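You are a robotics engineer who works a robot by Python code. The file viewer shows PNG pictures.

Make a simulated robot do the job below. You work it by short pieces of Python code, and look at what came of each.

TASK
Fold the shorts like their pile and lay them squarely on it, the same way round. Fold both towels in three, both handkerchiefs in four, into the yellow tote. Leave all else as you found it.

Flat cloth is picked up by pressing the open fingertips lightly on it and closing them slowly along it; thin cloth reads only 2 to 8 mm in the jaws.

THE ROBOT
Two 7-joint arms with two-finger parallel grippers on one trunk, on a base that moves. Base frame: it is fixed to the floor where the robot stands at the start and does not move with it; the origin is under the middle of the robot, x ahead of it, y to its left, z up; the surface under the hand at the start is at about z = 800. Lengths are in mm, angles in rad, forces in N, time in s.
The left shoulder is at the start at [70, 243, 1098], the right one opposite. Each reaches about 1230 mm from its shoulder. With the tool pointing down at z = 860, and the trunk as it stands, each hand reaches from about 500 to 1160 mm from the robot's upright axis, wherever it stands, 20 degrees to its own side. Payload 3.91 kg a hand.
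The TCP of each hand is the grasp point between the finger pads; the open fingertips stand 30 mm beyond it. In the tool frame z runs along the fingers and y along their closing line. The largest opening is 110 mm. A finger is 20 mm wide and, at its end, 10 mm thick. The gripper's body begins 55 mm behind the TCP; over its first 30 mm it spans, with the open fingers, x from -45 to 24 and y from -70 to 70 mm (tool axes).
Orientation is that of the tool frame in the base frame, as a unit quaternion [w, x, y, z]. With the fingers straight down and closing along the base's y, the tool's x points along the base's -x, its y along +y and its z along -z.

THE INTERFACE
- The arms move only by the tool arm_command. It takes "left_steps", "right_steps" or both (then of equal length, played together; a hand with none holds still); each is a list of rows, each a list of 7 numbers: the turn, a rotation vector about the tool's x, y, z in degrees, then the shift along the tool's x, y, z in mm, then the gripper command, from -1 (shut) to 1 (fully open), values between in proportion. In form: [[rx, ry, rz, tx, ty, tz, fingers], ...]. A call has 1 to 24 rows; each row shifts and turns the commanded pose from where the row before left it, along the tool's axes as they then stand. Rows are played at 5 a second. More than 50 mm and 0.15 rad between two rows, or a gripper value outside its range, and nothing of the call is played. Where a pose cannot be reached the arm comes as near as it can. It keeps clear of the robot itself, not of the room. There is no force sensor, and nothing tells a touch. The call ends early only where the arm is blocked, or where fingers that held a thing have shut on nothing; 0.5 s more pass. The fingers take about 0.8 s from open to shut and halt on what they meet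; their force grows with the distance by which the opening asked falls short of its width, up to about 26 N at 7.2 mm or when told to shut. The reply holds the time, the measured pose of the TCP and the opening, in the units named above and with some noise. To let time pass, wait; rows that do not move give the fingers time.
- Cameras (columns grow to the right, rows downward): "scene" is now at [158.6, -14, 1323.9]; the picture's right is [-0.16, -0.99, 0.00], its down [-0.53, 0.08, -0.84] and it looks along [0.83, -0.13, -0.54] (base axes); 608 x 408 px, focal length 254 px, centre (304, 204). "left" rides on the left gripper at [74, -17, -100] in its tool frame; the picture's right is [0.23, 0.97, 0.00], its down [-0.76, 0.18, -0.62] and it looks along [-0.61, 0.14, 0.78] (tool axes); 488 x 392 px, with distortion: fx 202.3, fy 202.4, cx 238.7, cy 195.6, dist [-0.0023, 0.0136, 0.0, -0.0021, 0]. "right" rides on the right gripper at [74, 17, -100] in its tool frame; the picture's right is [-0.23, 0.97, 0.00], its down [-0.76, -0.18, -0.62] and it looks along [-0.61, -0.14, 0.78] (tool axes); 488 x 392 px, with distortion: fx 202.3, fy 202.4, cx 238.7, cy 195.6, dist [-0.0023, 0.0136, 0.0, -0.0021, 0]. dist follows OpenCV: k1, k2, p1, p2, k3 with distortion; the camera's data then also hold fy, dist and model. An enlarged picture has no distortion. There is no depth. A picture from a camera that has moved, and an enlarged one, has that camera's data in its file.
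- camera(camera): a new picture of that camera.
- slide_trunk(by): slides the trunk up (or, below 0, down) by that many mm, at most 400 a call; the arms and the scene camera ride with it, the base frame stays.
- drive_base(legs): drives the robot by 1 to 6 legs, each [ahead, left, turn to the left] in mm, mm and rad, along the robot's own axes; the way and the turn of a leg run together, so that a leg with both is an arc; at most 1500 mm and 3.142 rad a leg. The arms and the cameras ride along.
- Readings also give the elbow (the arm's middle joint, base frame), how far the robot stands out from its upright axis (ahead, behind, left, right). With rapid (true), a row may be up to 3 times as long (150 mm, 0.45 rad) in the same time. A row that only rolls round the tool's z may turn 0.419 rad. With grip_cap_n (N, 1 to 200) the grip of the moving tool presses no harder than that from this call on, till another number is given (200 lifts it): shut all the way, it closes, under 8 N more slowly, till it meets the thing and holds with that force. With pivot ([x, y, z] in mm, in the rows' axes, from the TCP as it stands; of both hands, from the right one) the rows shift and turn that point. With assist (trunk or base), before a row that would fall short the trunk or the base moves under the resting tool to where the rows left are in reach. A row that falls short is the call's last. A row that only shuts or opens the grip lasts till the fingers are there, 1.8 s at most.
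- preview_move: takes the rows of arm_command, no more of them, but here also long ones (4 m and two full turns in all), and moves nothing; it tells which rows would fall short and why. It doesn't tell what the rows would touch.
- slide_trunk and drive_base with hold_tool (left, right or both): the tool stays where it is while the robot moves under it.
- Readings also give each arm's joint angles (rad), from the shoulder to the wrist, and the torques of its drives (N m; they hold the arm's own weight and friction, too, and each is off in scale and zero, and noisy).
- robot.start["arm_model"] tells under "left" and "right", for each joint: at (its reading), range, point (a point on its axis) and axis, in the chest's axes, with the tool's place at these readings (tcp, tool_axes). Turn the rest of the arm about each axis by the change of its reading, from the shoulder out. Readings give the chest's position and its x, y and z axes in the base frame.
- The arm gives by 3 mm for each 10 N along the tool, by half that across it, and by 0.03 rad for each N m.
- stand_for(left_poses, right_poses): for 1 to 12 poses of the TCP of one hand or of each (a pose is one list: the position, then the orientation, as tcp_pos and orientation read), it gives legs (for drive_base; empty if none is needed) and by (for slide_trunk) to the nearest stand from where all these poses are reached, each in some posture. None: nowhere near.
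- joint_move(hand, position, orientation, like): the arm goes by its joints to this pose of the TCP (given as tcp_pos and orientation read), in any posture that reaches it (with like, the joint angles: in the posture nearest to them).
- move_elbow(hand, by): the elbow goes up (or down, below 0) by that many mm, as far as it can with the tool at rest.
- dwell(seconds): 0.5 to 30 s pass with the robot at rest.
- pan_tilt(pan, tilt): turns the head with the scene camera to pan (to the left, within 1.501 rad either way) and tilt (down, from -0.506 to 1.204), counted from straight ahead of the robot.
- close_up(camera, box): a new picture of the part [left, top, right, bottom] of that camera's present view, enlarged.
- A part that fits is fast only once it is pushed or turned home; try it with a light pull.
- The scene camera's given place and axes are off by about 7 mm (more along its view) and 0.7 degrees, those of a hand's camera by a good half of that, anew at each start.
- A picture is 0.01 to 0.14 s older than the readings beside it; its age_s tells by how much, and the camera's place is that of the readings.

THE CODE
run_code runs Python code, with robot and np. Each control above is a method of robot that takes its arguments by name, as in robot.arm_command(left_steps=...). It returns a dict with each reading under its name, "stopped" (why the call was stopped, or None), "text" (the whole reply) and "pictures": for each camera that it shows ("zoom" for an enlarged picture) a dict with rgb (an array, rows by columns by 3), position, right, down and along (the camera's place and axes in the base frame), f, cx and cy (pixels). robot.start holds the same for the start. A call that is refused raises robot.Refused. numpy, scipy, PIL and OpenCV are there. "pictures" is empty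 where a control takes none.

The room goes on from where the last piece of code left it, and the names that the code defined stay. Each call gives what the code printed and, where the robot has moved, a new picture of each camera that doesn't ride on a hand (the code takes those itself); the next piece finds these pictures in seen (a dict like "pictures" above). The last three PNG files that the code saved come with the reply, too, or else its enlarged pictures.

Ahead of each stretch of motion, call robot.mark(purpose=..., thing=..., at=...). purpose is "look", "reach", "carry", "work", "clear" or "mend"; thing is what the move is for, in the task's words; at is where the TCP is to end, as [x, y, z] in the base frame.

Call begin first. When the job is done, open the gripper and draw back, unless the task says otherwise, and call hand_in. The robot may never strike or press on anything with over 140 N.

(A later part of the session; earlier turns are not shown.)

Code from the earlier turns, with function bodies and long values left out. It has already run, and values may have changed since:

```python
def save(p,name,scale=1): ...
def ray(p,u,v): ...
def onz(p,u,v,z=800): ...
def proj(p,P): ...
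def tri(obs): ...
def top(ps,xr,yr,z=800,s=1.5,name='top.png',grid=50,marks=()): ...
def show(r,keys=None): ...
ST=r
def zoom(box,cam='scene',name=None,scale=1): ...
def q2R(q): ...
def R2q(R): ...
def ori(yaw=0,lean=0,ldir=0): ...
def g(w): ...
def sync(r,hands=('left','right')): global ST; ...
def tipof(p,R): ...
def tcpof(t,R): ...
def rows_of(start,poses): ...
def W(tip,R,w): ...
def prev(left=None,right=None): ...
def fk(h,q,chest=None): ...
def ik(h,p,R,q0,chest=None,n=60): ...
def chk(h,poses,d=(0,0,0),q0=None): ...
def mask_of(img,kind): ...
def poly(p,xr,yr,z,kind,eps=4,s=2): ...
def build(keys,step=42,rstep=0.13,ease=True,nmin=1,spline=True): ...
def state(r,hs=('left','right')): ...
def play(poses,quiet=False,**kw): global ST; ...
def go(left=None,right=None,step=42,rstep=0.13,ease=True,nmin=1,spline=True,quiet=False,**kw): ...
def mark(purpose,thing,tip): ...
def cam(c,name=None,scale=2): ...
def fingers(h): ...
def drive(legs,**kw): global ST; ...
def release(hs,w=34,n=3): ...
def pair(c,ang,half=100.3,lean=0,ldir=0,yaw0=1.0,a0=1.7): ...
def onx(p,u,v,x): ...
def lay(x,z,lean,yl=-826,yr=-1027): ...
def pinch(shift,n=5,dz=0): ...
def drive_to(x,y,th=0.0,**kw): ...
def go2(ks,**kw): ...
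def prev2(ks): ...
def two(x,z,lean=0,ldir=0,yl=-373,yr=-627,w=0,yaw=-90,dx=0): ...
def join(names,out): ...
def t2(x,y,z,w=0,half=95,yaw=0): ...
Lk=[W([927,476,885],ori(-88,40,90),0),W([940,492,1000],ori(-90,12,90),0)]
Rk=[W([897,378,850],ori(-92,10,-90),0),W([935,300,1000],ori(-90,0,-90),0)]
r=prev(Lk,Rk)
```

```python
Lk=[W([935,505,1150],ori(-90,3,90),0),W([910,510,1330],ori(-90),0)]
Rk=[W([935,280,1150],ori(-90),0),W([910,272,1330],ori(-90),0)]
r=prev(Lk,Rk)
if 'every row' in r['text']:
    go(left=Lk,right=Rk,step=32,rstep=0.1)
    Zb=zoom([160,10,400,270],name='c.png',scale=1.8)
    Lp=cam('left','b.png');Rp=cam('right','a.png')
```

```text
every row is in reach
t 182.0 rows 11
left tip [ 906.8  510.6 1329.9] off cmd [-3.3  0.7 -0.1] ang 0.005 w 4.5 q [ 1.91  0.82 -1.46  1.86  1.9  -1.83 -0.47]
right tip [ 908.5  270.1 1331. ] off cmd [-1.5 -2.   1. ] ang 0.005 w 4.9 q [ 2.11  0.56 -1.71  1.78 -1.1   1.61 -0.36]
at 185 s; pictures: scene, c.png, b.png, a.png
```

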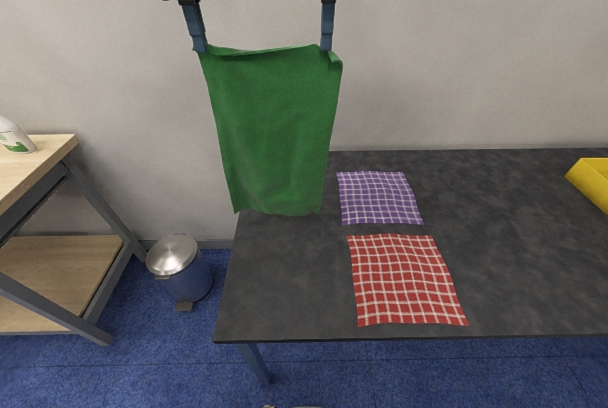

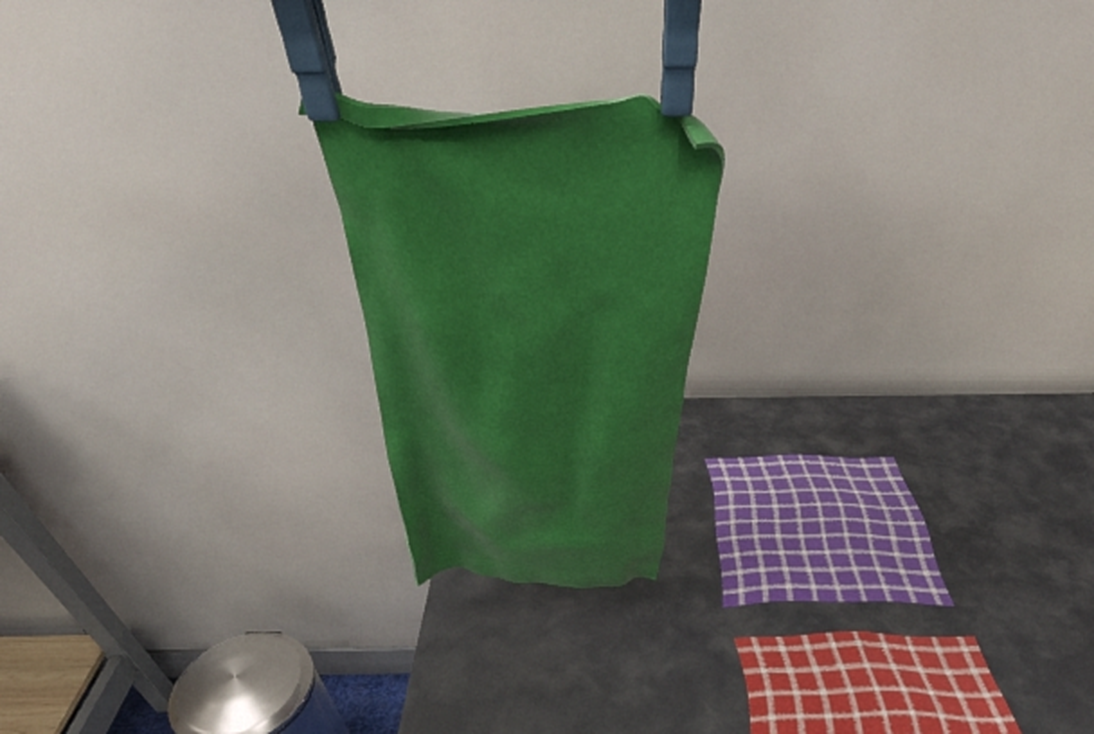

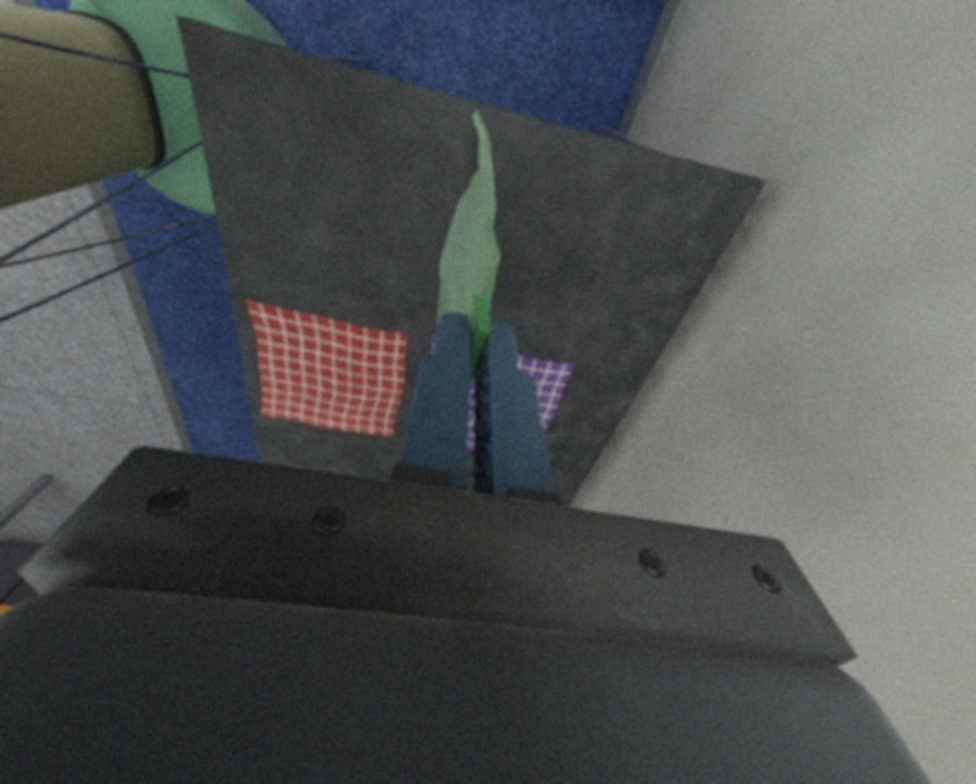

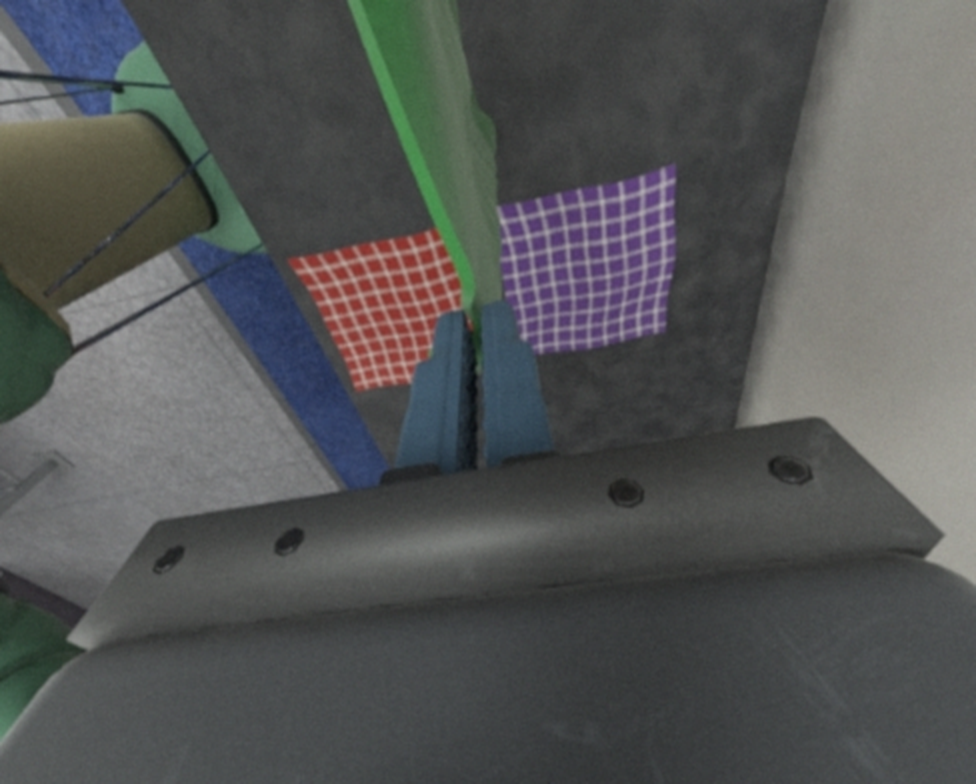

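```python
print(tri([(Zb,418/1.8,585/1.8),(Lp,476/2,112/2)]))
for x in (895,908,920):
    print(x,[np.round(onx(Zb,u/1.8,v/1.8,x)) for u,v in [(418,585),(656,578),(580,587),(299,112),(725,160),(322,120),(677,115)]])
mark('carry','green towel',[860,-560,1330])
drive_to(150,-500)
```

```text
(array([901.51919098, 540.54399436, 841.79782844]), [2.0, 2.0])
895 [array([895., 540., 848.]), array([895., 264., 860.]), array([895., 352., 844.]), array([ 895.,  523., 1333.]), array([ 895.,  235., 1304.]), array([ 895.,  510., 1329.]), array([ 895.,  270., 1332.])]
908 [array([908., 545., 833.]), array([908., 263., 845.]), array([908., 353., 829.]), array([ 908.,  528., 1330.]), array([ 908.,  233., 1299.]), array([ 908.,  514., 1325.]), array([ 908.,  269., 1328.])]
920 [array([920., 550., 819.]), array([920., 262., 831.]), array([920., 354., 815.]), array([ 920.,  533., 1327.]), array([ 920.,  231., 1296.]), array([ 920.,  519., 1322.]), array([ 920.,  268., 1325.])]
drive None [147.3, -513.8, -0.001] t 190.6
left tip [ 854.9 -312.  1329.1] off cmd [0. 0. 0.] ang 0.0 w 4.5 q [ 1.91  0.81 -1.46  1.86  1.9  -1.83 -0.47]
right tip [ 858.1 -551.4 1330.5] off cmd [0. 0. 0.] ang 0.0 w 4.9 q [ 2.11  0.55 -1.71  1.78 -1.1   1.61 -0.36]
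at 191 s; pictures: scene
```

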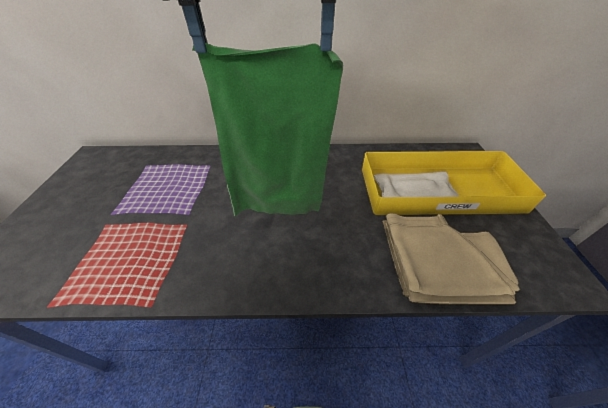

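```python
def tg(x,z,lean=0,ldir=0,yl=-362,yr=-605,w=0,yaw=-90,dx=0,dz=0): return W([x,yl,z],ori(yaw,lean,ldir),w),W([x+dx,yr,z+dz],ori(yaw,lean,ldir),w)
ks=[tg(1060,1325,0,0,-345,-587,dz=8),tg(1192,1310,dz=12),tg(1128,1270,dz=12),tg(960,1114,dz=12),tg(775,937,dz=12)]
r=prev2(ks)
if 'every row' in r['text']:
    mark('work','green towel',[775,-605,949])
    go2(ks,step=36)
    Zb=zoom([190,130,420,330],name='c.png',scale=1.8)
    top(Zb,(680,1260),(-720,-280),805,2,'a.png',20)
    Lp=cam('left','b.png')
```

```text
every row is in reach
t 200.6 rows 32
left tip [ 775.8 -362.8  937.1] off cmd [ 0.7 -0.7  0.1] ang 0.005 w 4.5 q [ 1.49  0.84 -1.71  2.14  1.4  -1.43 -0.25]
right tip [ 775.4 -606.   949.4] off cmd [ 0.4 -0.9  0.4] ang 0.005 w 2.3 q [ 1.75  0.68 -1.99  2.12 -1.62  1.24 -0.14]
at 201 s; pictures: scene, c.png, a.png, b.png
```

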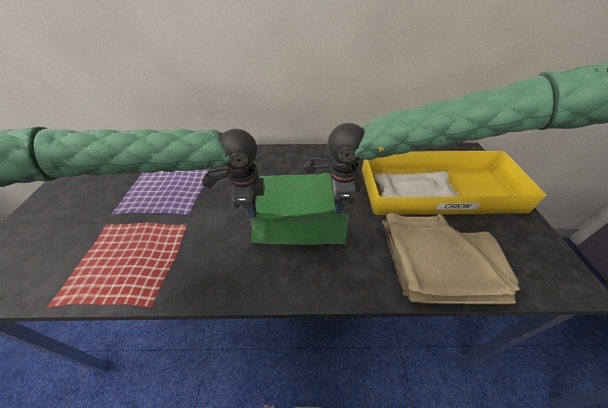

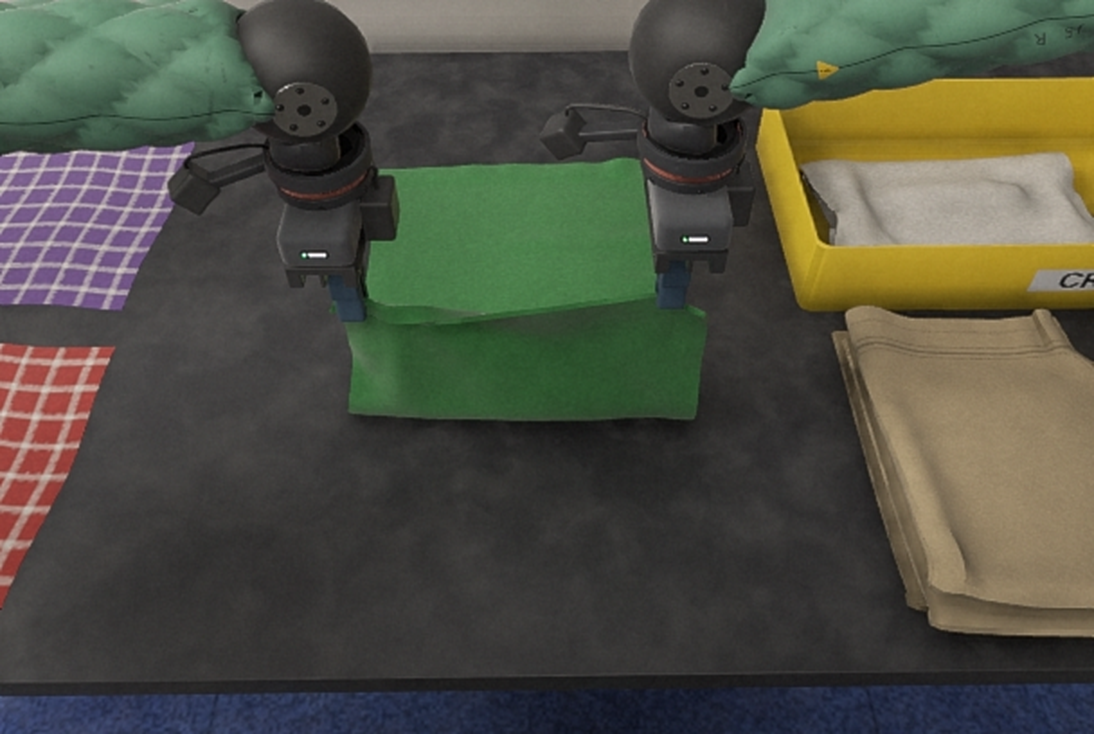

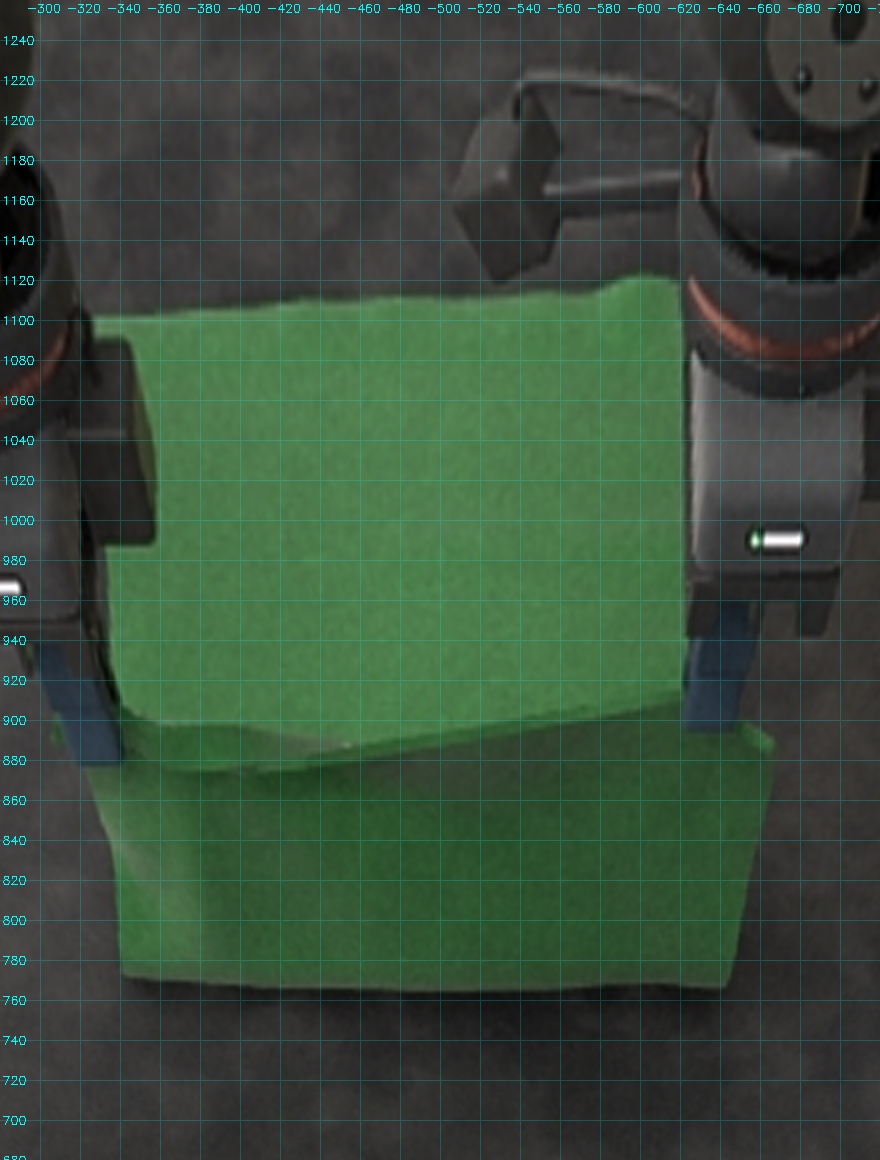

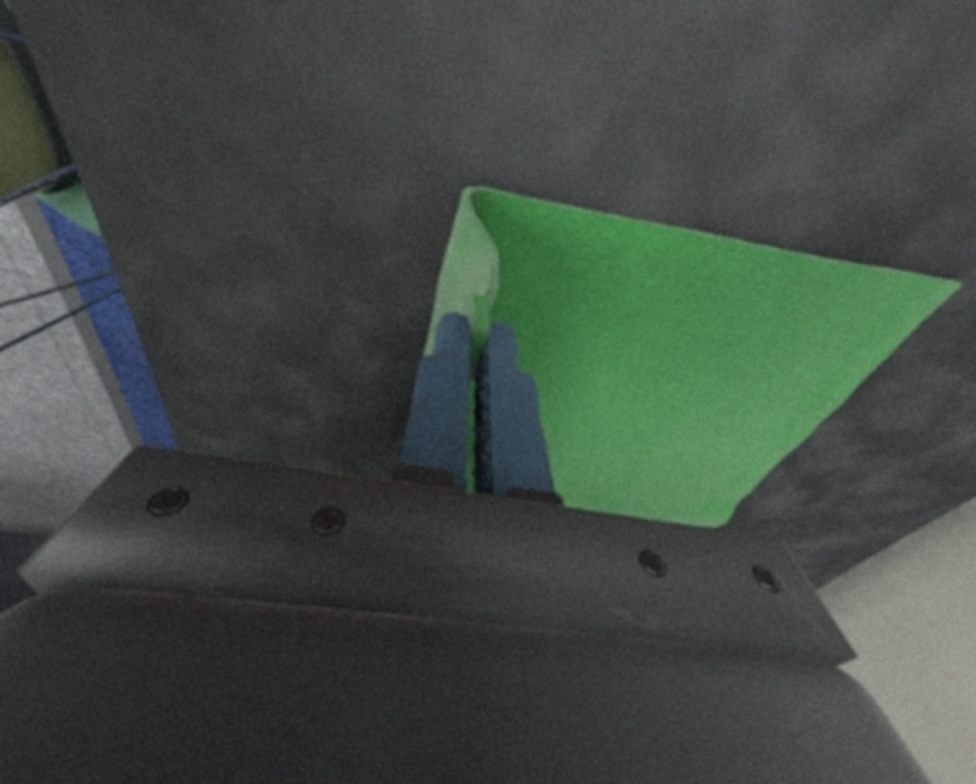

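```python
mark('work','green towel',[915,-592,822])
go(left=[W([822,-357,895],ori(-88,15),0),W([882,-350,824],ori(-87,36),0)],right=[W([840,-599,902],ori(-88,15),0),W([914,-592,822],ori(-87,36),0)],step=24)
Zb=zoom([220,150,400,280],name='c.png',scale=1.8)
top(Zb,(740,1180),(-700,-280),808,2,'a.png',20)
Rp=cam('right','b.png')
```

```text
t 203.9 rows 9
left tip [ 883.4 -350.3  822.8] off cmd [ 1.4 -0.4 -1.2] ang 0.006 w 4.5 q [ 1.34  0.59 -1.72  1.45  1.87 -1.68 -0.66]
right tip [ 914.9 -593.   821.2] off cmd [ 0.8 -1.  -0.8] ang 0.006 w 2.3 q [ 1.47  0.4  -1.94  1.32 -1.08  1.55 -0.8 ]
at 204 s; pictures: scene, c.png, a.png, b.png
```

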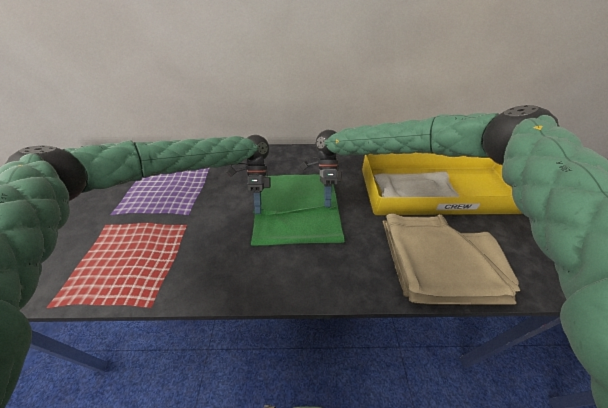

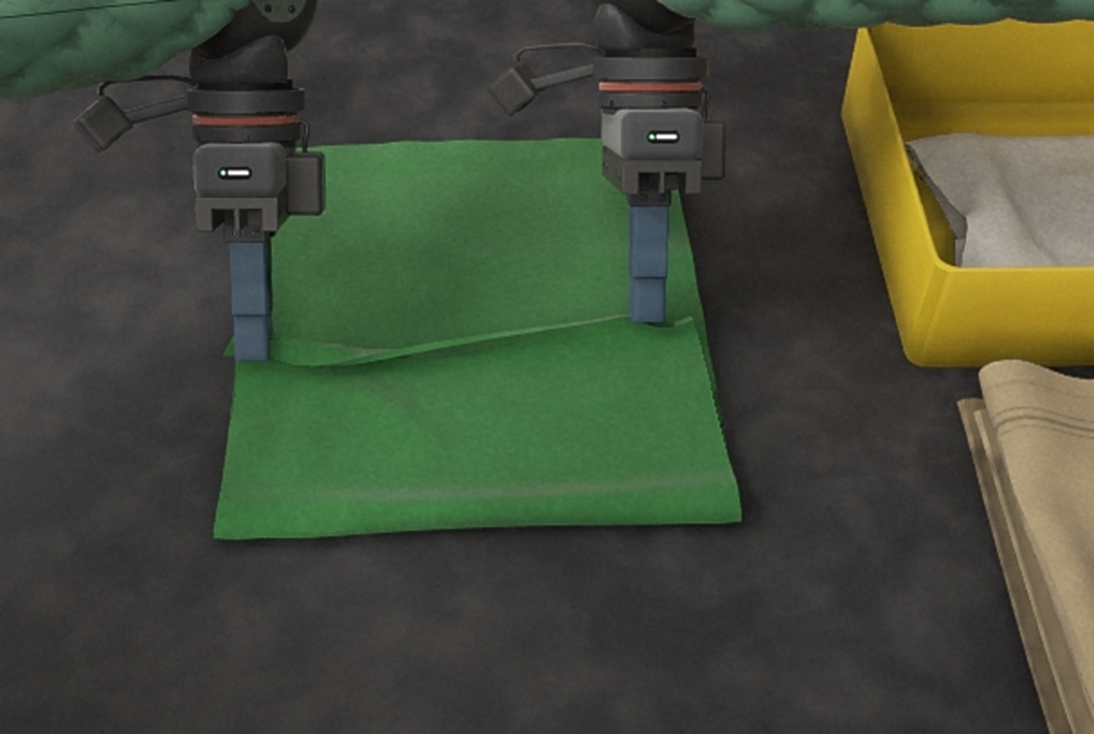

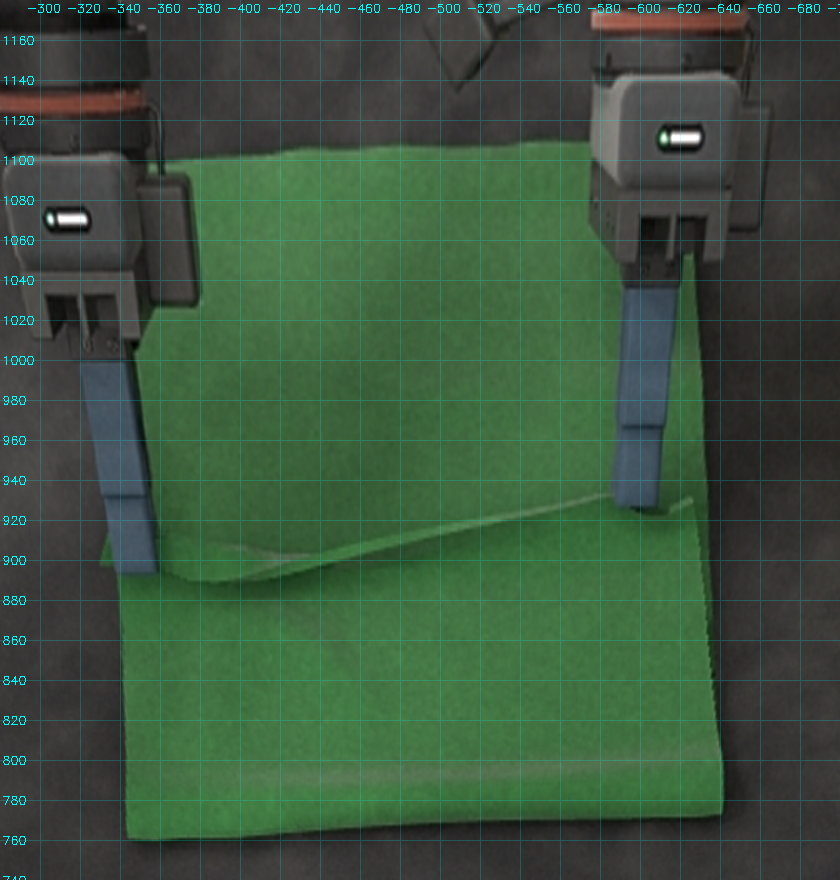

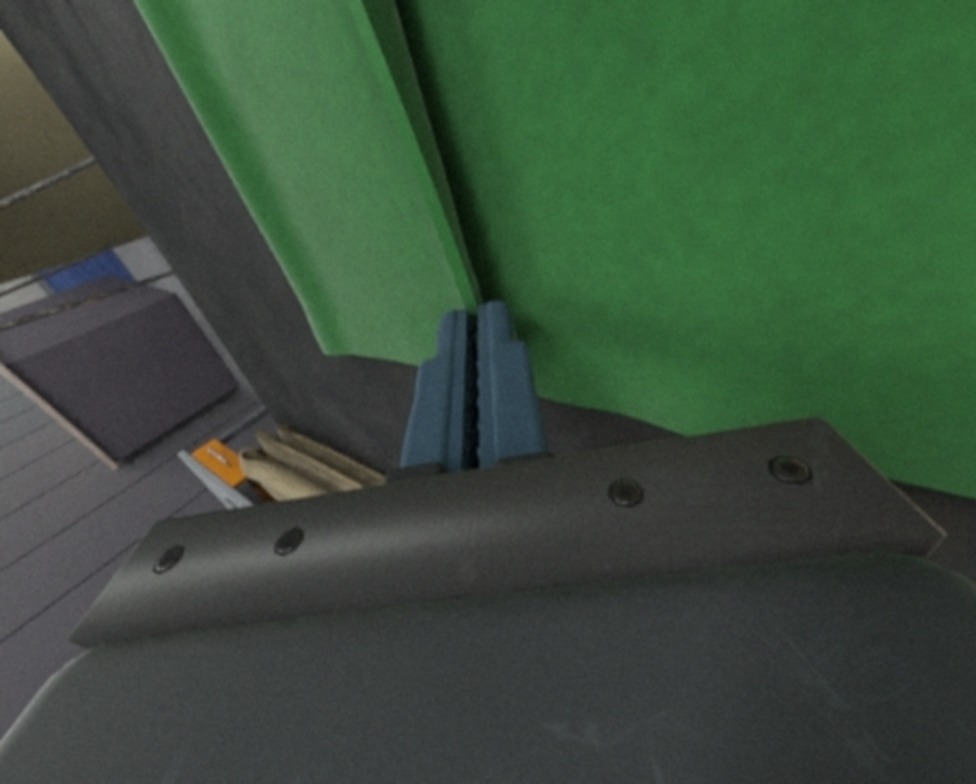

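```python
release(['left','right'],32,3)
mark('reach','green towel',[1098,-601,800])
go(left=[W([905,-349,853],ori(-87,30),40),W([1010,-345,875],ori(-87,12),42),W([1084,-343,845],ori(-87),42)],
   right=[W([937,-591,852],ori(-87,30),40),W([1030,-596,875],ori(-87,12),42),W([1098,-600,845],ori(-87),42)],step=34)
Zb=zoom([220,150,400,280],name='c.png',scale=1.8)
top(Zb,(740,1180),(-700,-280),808,2,'a.png',20)
Lp=cam('left');Rp=cam('right')
top(Lp,(1030,1150),(-390,-290),805,5,'t1.png',20,fingers('left'))
top(Rp,(1030,1150),(-660,-560),805,5,'t2.png',20,fingers('right'))
join(['t1.png','t2.png'],'b.png')
```

```text
t 207.9 rows 7
left tip [1085.4 -343.3  845.1] off cmd [ 1.4 -0.3  0.1] ang 0.002 w 40.5 q [ 1.42  0.52 -1.71  1.28  1.5  -1.32 -0.74]
right tip [1099.1 -601.3  845.3] off cmd [ 1.2 -1.3  0.3] ang 0.005 w 40.3 q [ 1.55  0.37 -1.95  1.2  -1.44  1.2  -0.81]
at 208 s; pictures: scene, c.png, a.png, b.png
```

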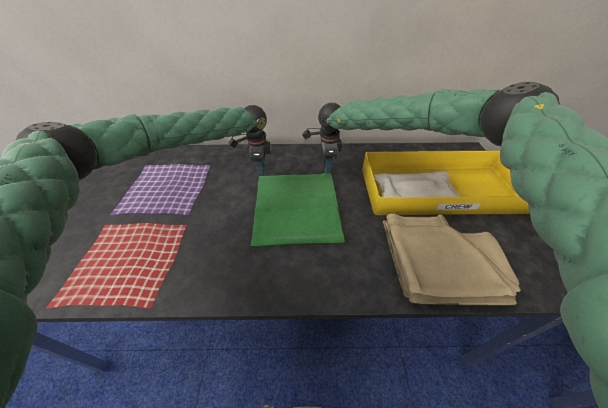

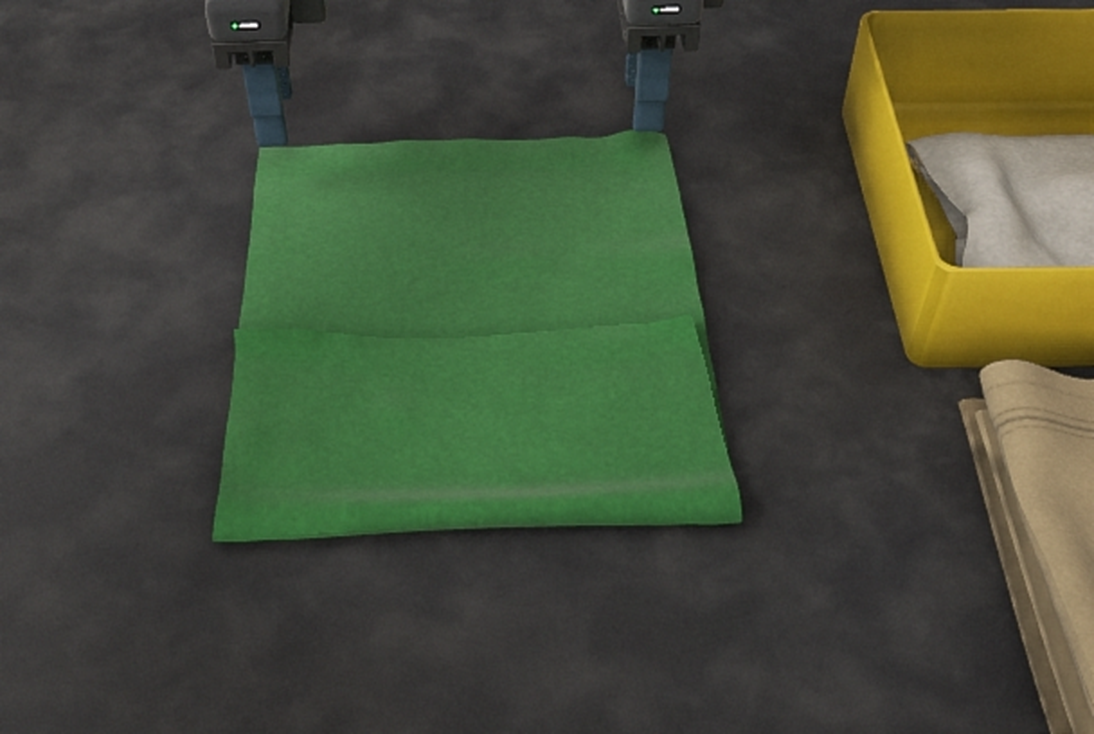

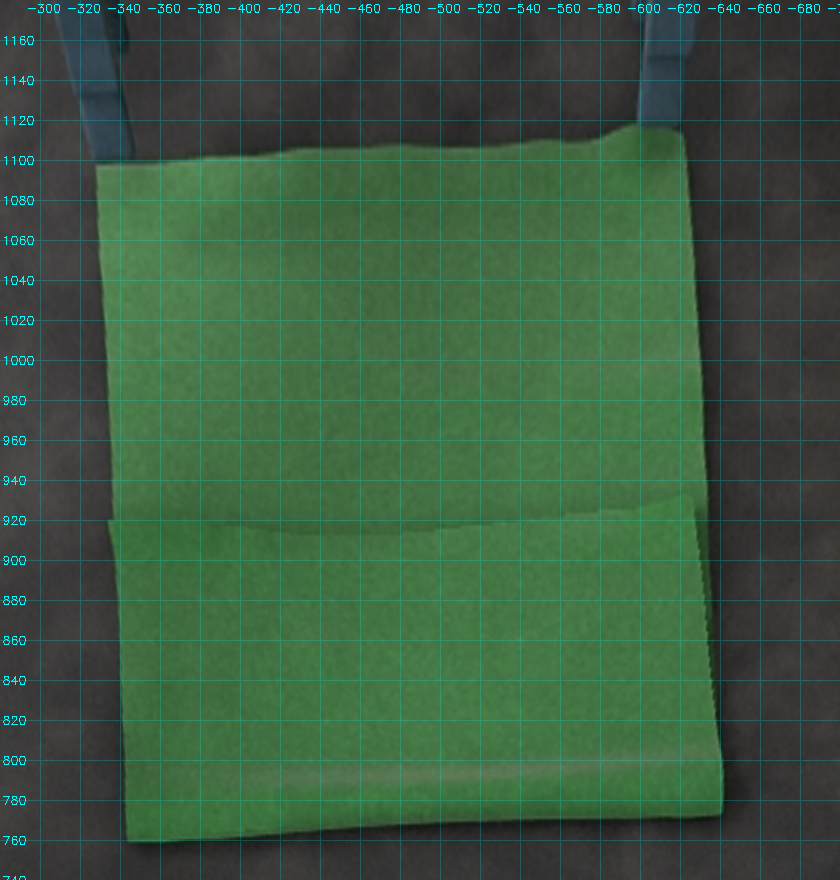

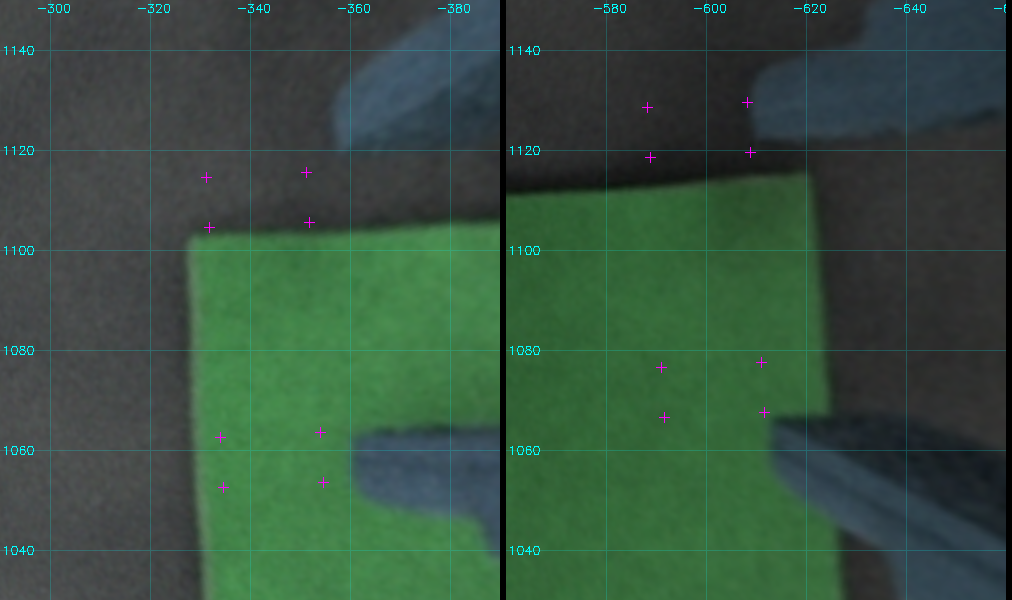

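```python
sync(ST)
def tq(s,z,lean=0,w=0,yaw=-87,ins=0):
    a=np.array([-0.9988,-0.049,0])
    return W(np.array([1085.5,-347-ins,z])+s*a,ori(yaw,lean,183),w),W(np.array([1096.5,-604+ins,z])+s*a,ori(yaw,lean,183),w)
go2([tq(0,815,w=42),tq(0,799.5,w=42)],step=16)
mark('work','green towel',[808,-618,829])
pinch({'left':(-12,-0.6),'right':(-12,-0.6)})
ks=[tq(24,835),tq(80,895,5),tq(152,922,12),tq(222,888,24),tq(288,829,34)]
r=prev2(ks)
if 'every row' in r['text']:
    go2(ks,step=28)
    Zb=zoom([220,150,400,280],name='c.png',scale=1.8)
    top(Zb,(740,1000),(-700,-300),812,2.5,'a.png',20)
    Lp=cam('left','b.png')
```

```text
t 208.9 rows 3
left tip [1085.  -347.2  803.2] off cmd [-0.5 -0.1  3.7] ang 0.003 w 40.1 q [ 1.38  0.5  -1.73  1.24  1.48 -1.27 -0.76]
right tip [1096.3 -603.8  802.9] off cmd [-0.3  0.2  3.4] ang 0.006 w 40.3 q [ 1.51  0.35 -1.98  1.16 -1.45  1.14 -0.82]
t 210.6 rows 7
left tip [1074.4 -347.8  803.1] off cmd [ 0.9 -0.1  3.6] ang 0.005 w 4.9 q [ 1.38  0.51 -1.73  1.27  1.48 -1.27 -0.74]
right tip [1084.7 -604.1  802.6] off cmd [0.2 0.4 3.1] ang 0.007 w 4.7 q [ 1.52  0.37 -1.98  1.21 -1.46  1.14 -0.8 ]
every row is in reach
t 214.0 rows 15
left tip [ 796.9 -362.   828.6] off cmd [-1.  -0.9 -0.5] ang 0.004 w 4.3 q [ 1.33  0.82 -1.9   2.23  0.49 -1.33  0.14]
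right tip [ 807.8 -618.6  827.9] off cmd [-1.2 -0.5 -1.2] ang 0.007 w 4.3 q [ 1.57  0.67 -2.16  2.2  -2.61  1.19  0.28]
at 214 s; pictures: scene, c.png, a.png, b.png
```

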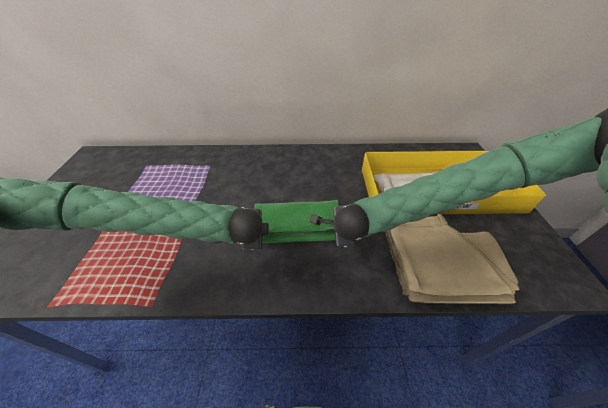

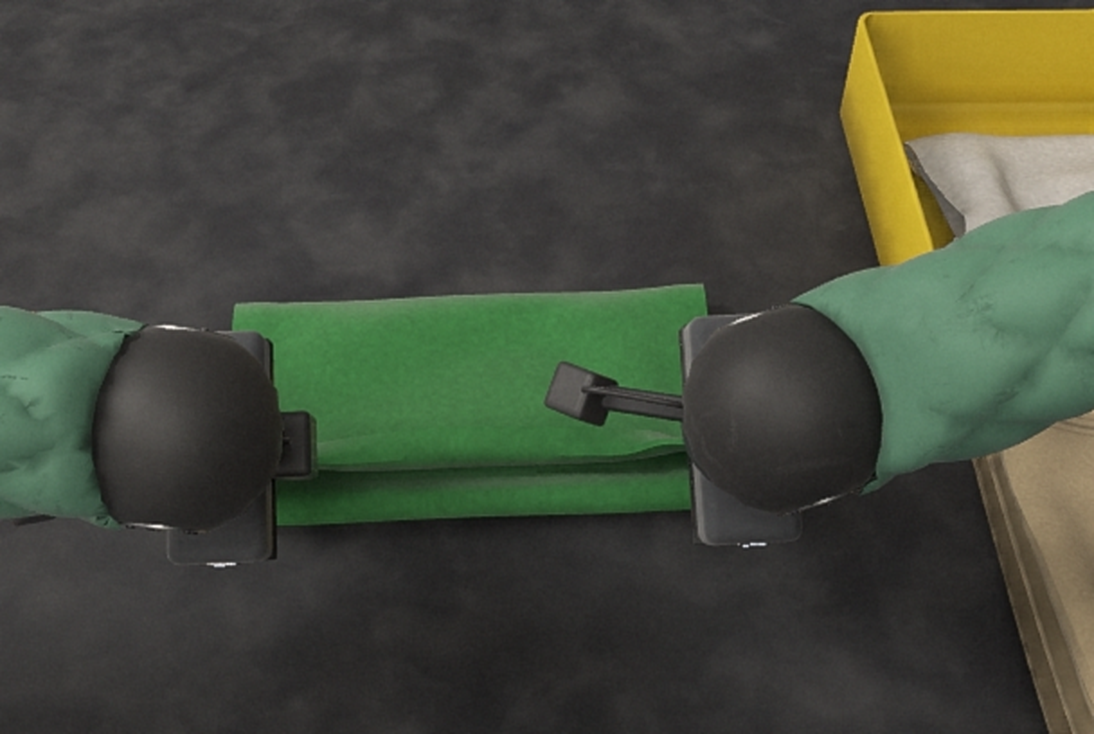

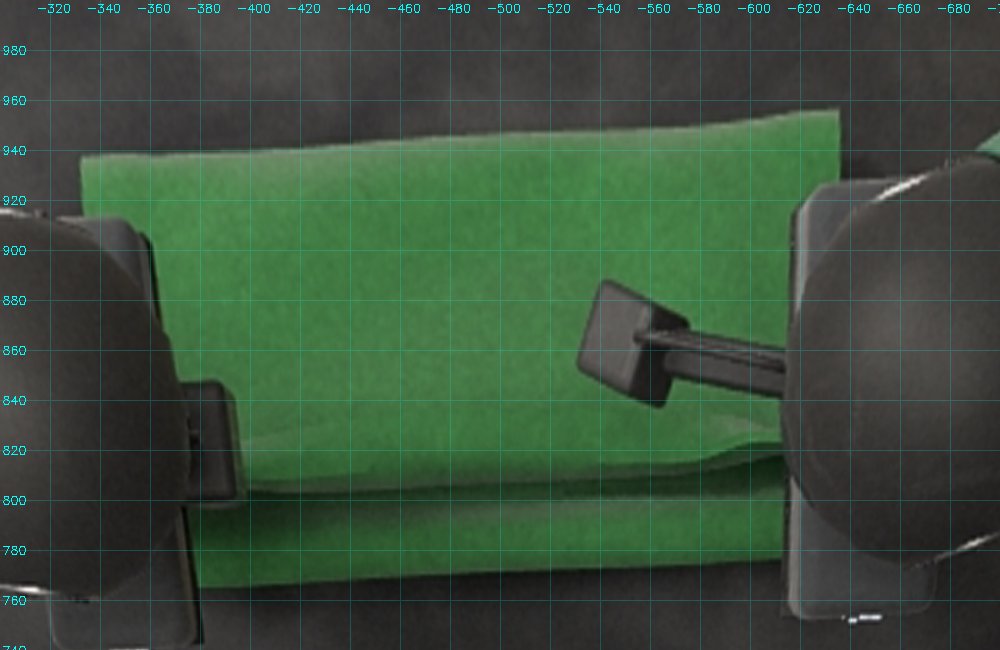

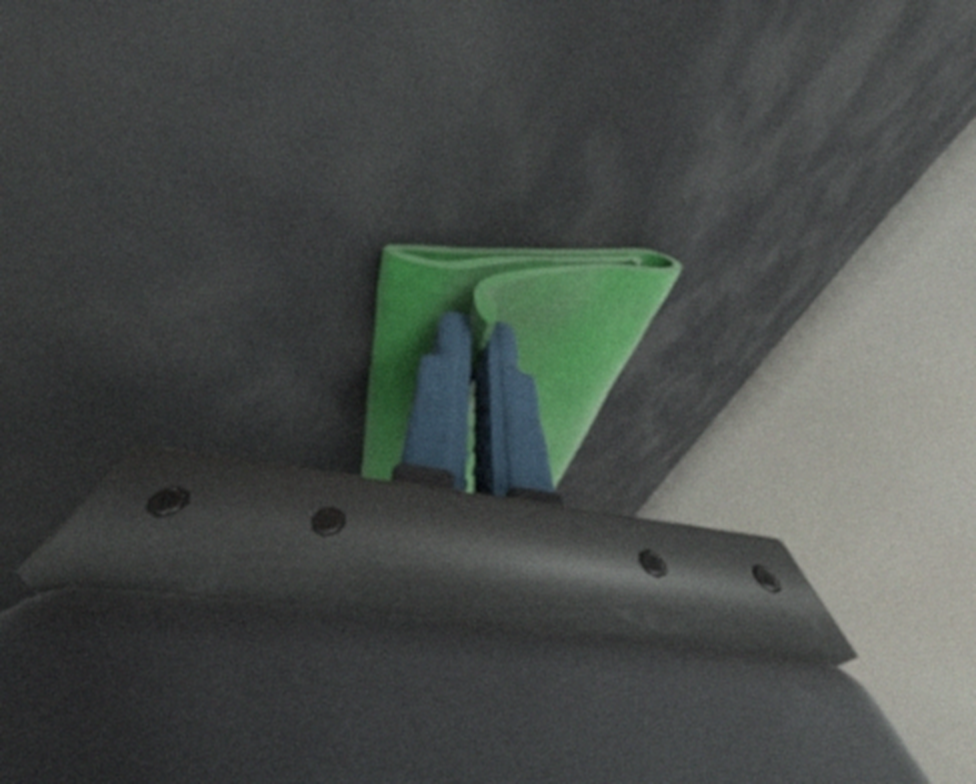

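```python
release(['left','right'],34,3)
mark('reach','green towel',[863,-604,800])
go(left=[W([779,-362,858],ori(-87,28,183),42),W([815,-368,885],ori(-42,10,183),50),W([851,-372,860],ori(3),50)],
   right=[W([790,-619,858],ori(-87,28,183),42),W([826,-610,885],ori(-42,10,183),50),W([863,-603,860],ori(3),50)],step=36,rstep=0.14)
Zb=zoom([220,150,400,280],name='c.png',scale=1.8)
Lp=cam('left');Rp=cam('right')
a=top(Lp,(740,980),(-430,-300),810,4,'t1.png',20,fingers('left'))
b=top(Rp,(740,980),(-680,-550),810,4,'t2.png',20,fingers('right'))
join(['t1.png','t2.png'],'b.png')
```

```text
t 219.0 rows 15
left tip [ 850.4 -371.9  859.4] off cmd [-0.7  0.1 -0.6] ang 0.004 w 50.4 q [ 1.25  0.75 -1.53  1.93  1.27 -1.48  1.24]
right tip [ 862.2 -602.9  858.9] off cmd [-0.9  0.2 -1.1] ang 0.006 w 50.2 q [ 1.77  0.53 -2.2   1.88 -1.58  1.02 -1.89]
at 219 s; pictures: scene, c.png, b.png
```

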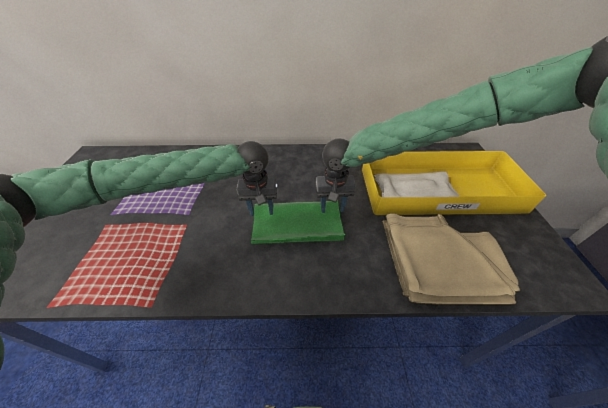

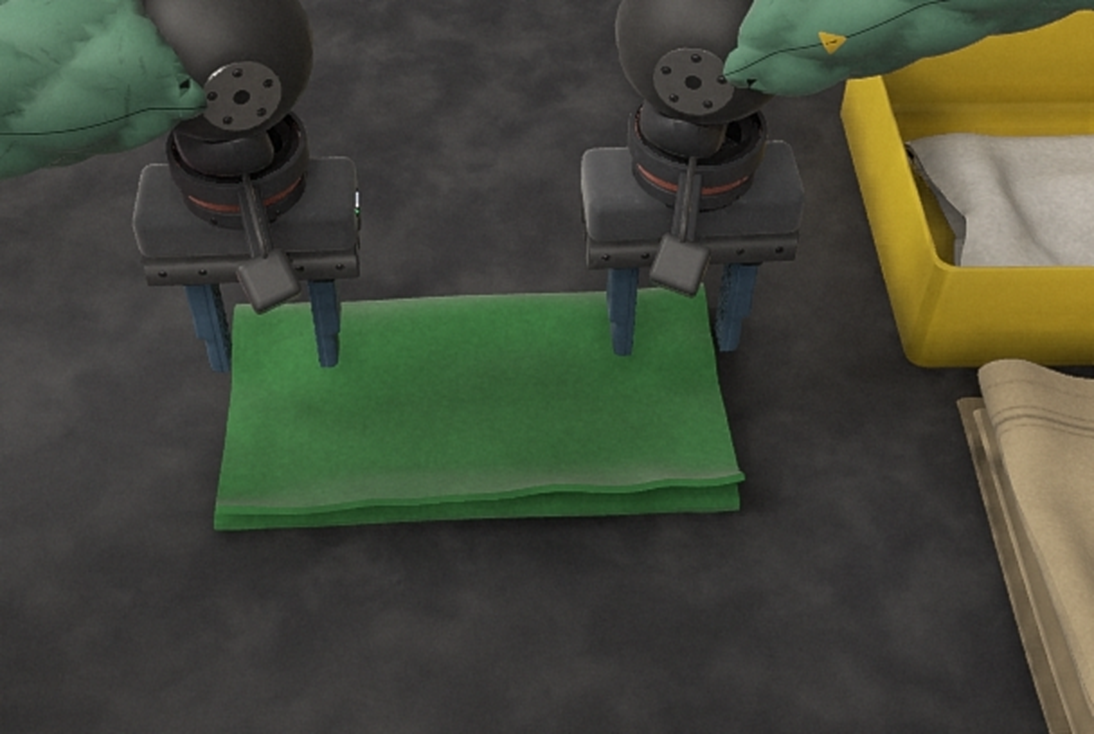

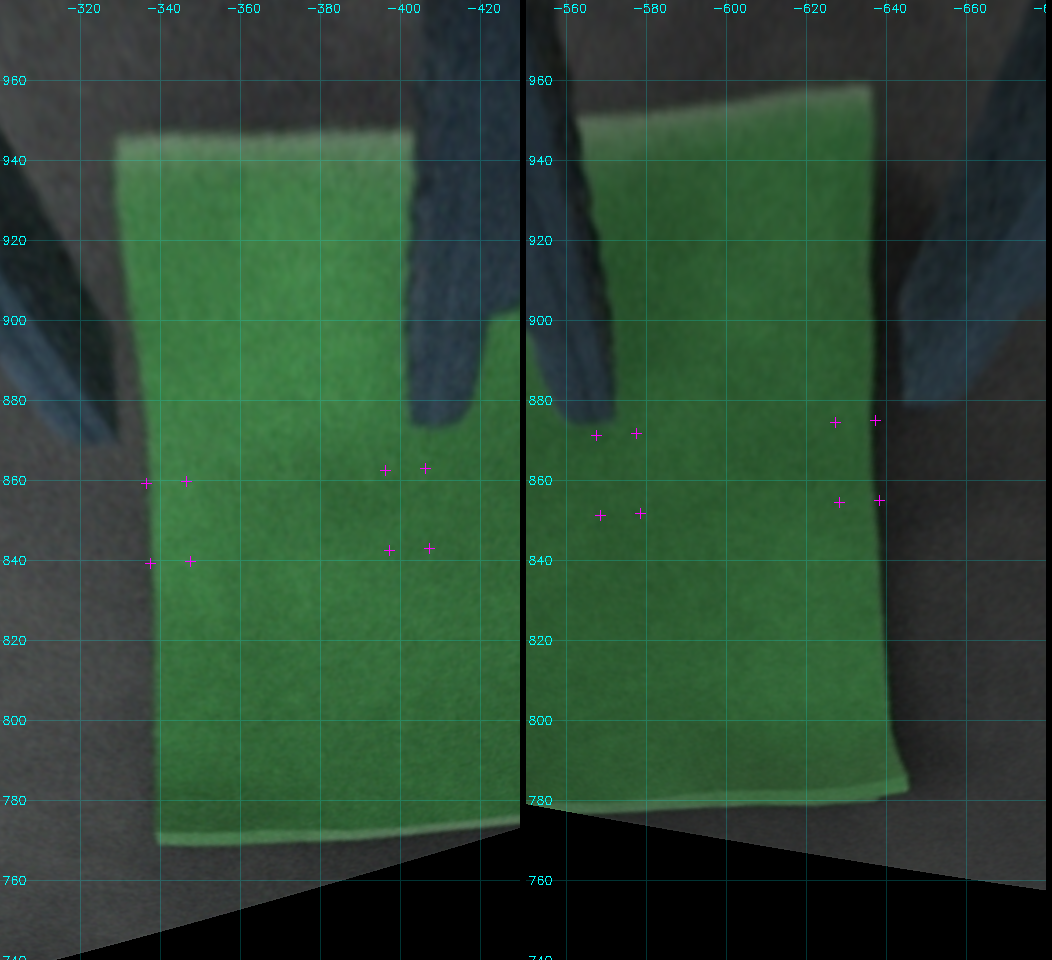

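```python
go(left=[W([854,-375,820],ori(3),54),W([854,-375,802],ori(3),54)],right=[W([865,-600,820],ori(3),54),W([865,-600,802],ori(3),54)],step=18)
mark('carry','green towel',[1022,-1032,828])
pinch({'left':(1,-21),'right':(-1,21)},n=6)
go(left=[W([858,-396,880],ori(2.5),0)],right=[W([866,-580,880],ori(2.5),0)],step=24)
Zb=zoom([220,150,400,280],name='c.png',scale=1.8)
```

```text
t 220.3 rows 4
left tip [ 853.7 -375.1  808.2] off cmd [-0.5 -0.1  6.2] ang 0.006 w 53.3 q [ 1.2   0.73 -1.57  1.87  1.22 -1.41  1.22]
right tip [ 864.5 -599.8  807.7] off cmd [-0.7  0.1  5.7] ang 0.008 w 52.9 q [ 1.68  0.51 -2.2   1.82 -1.64  0.98 -1.89]
t 222.3 rows 8
left tip [ 855.8 -395.7  808.4] off cmd [0.8 0.1 6.4] ang 0.007 w 16.4 q [ 1.2   0.69 -1.57  1.85  1.22 -1.44  1.24]
right tip [ 863.8 -579.7  807.8] off cmd [-0.4 -0.5  5.8] ang 0.011 w 10.3 q [ 1.68  0.48 -2.19  1.81 -1.64  1.   -1.86]
t 223.7 rows 4
left tip [ 858.  -396.7  879.7] off cmd [-0.2 -0.8 -0.3] ang 0.008 w 14.8 q [ 1.27  0.71 -1.52  1.92  1.29 -1.5   1.25]
right tip [ 864.8 -579.5  879.4] off cmd [-1.3  0.6 -0.6] ang 0.006 w 9.5 q [ 1.77  0.51 -2.15  1.87 -1.56  1.06 -1.87]
at 224 s; pictures: scene, c.png
```

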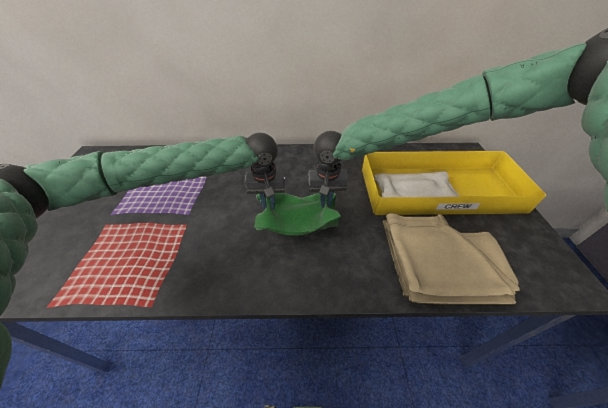

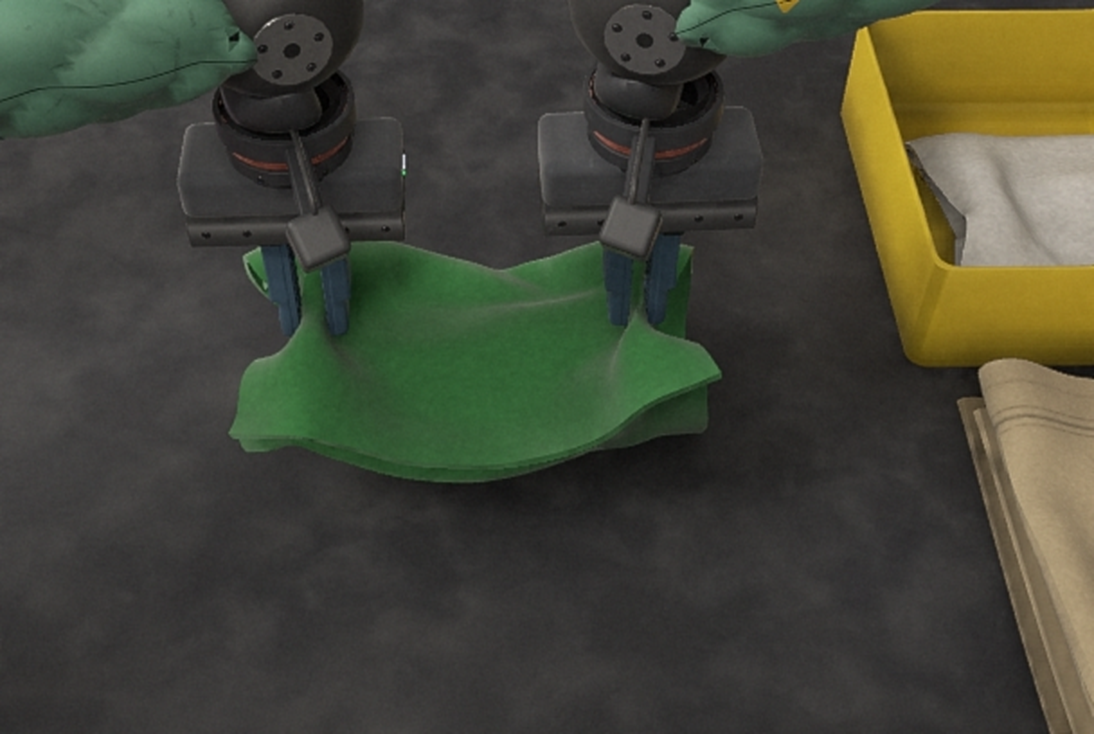

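```python
ks=[t2(895,-540,968,half=92,yaw=2),t2(975,-740,995,half=92,yaw=1),t2(1018,-936,970,half=92),t2(1019,-941,885,half=92)]
r=prev2(ks+[t2(1022,-941,828,half=92),t2(1022,-941,828,half=120)])
if 'every row' in r['text']:
    go2(ks,step=34)
    Zb=zoom([350,110,560,260],name='c.png',scale=1.8)
    Lp=cam('left','a.png');Rp=cam('right','b.png')
```

```text
every row is in reach
t 229.6 rows 23
left tip [1018.7 -851.3  883.3] off cmd [ 0.5 -2.4 -1.7] ang 0.007 w 14.8 q [ 1.35 -0.24 -1.52  0.8   1.33 -1.48  1.05]
right tip [ 1020.4 -1032.5   884.5] off cmd [ 0.2  0.5 -0.5] ang 0.01 w 9.5 q [ 1.7   0.94 -2.09  1.4  -1.43  1.16 -2.74]
at 230 s; pictures: scene, c.png, a.png, b.png
```

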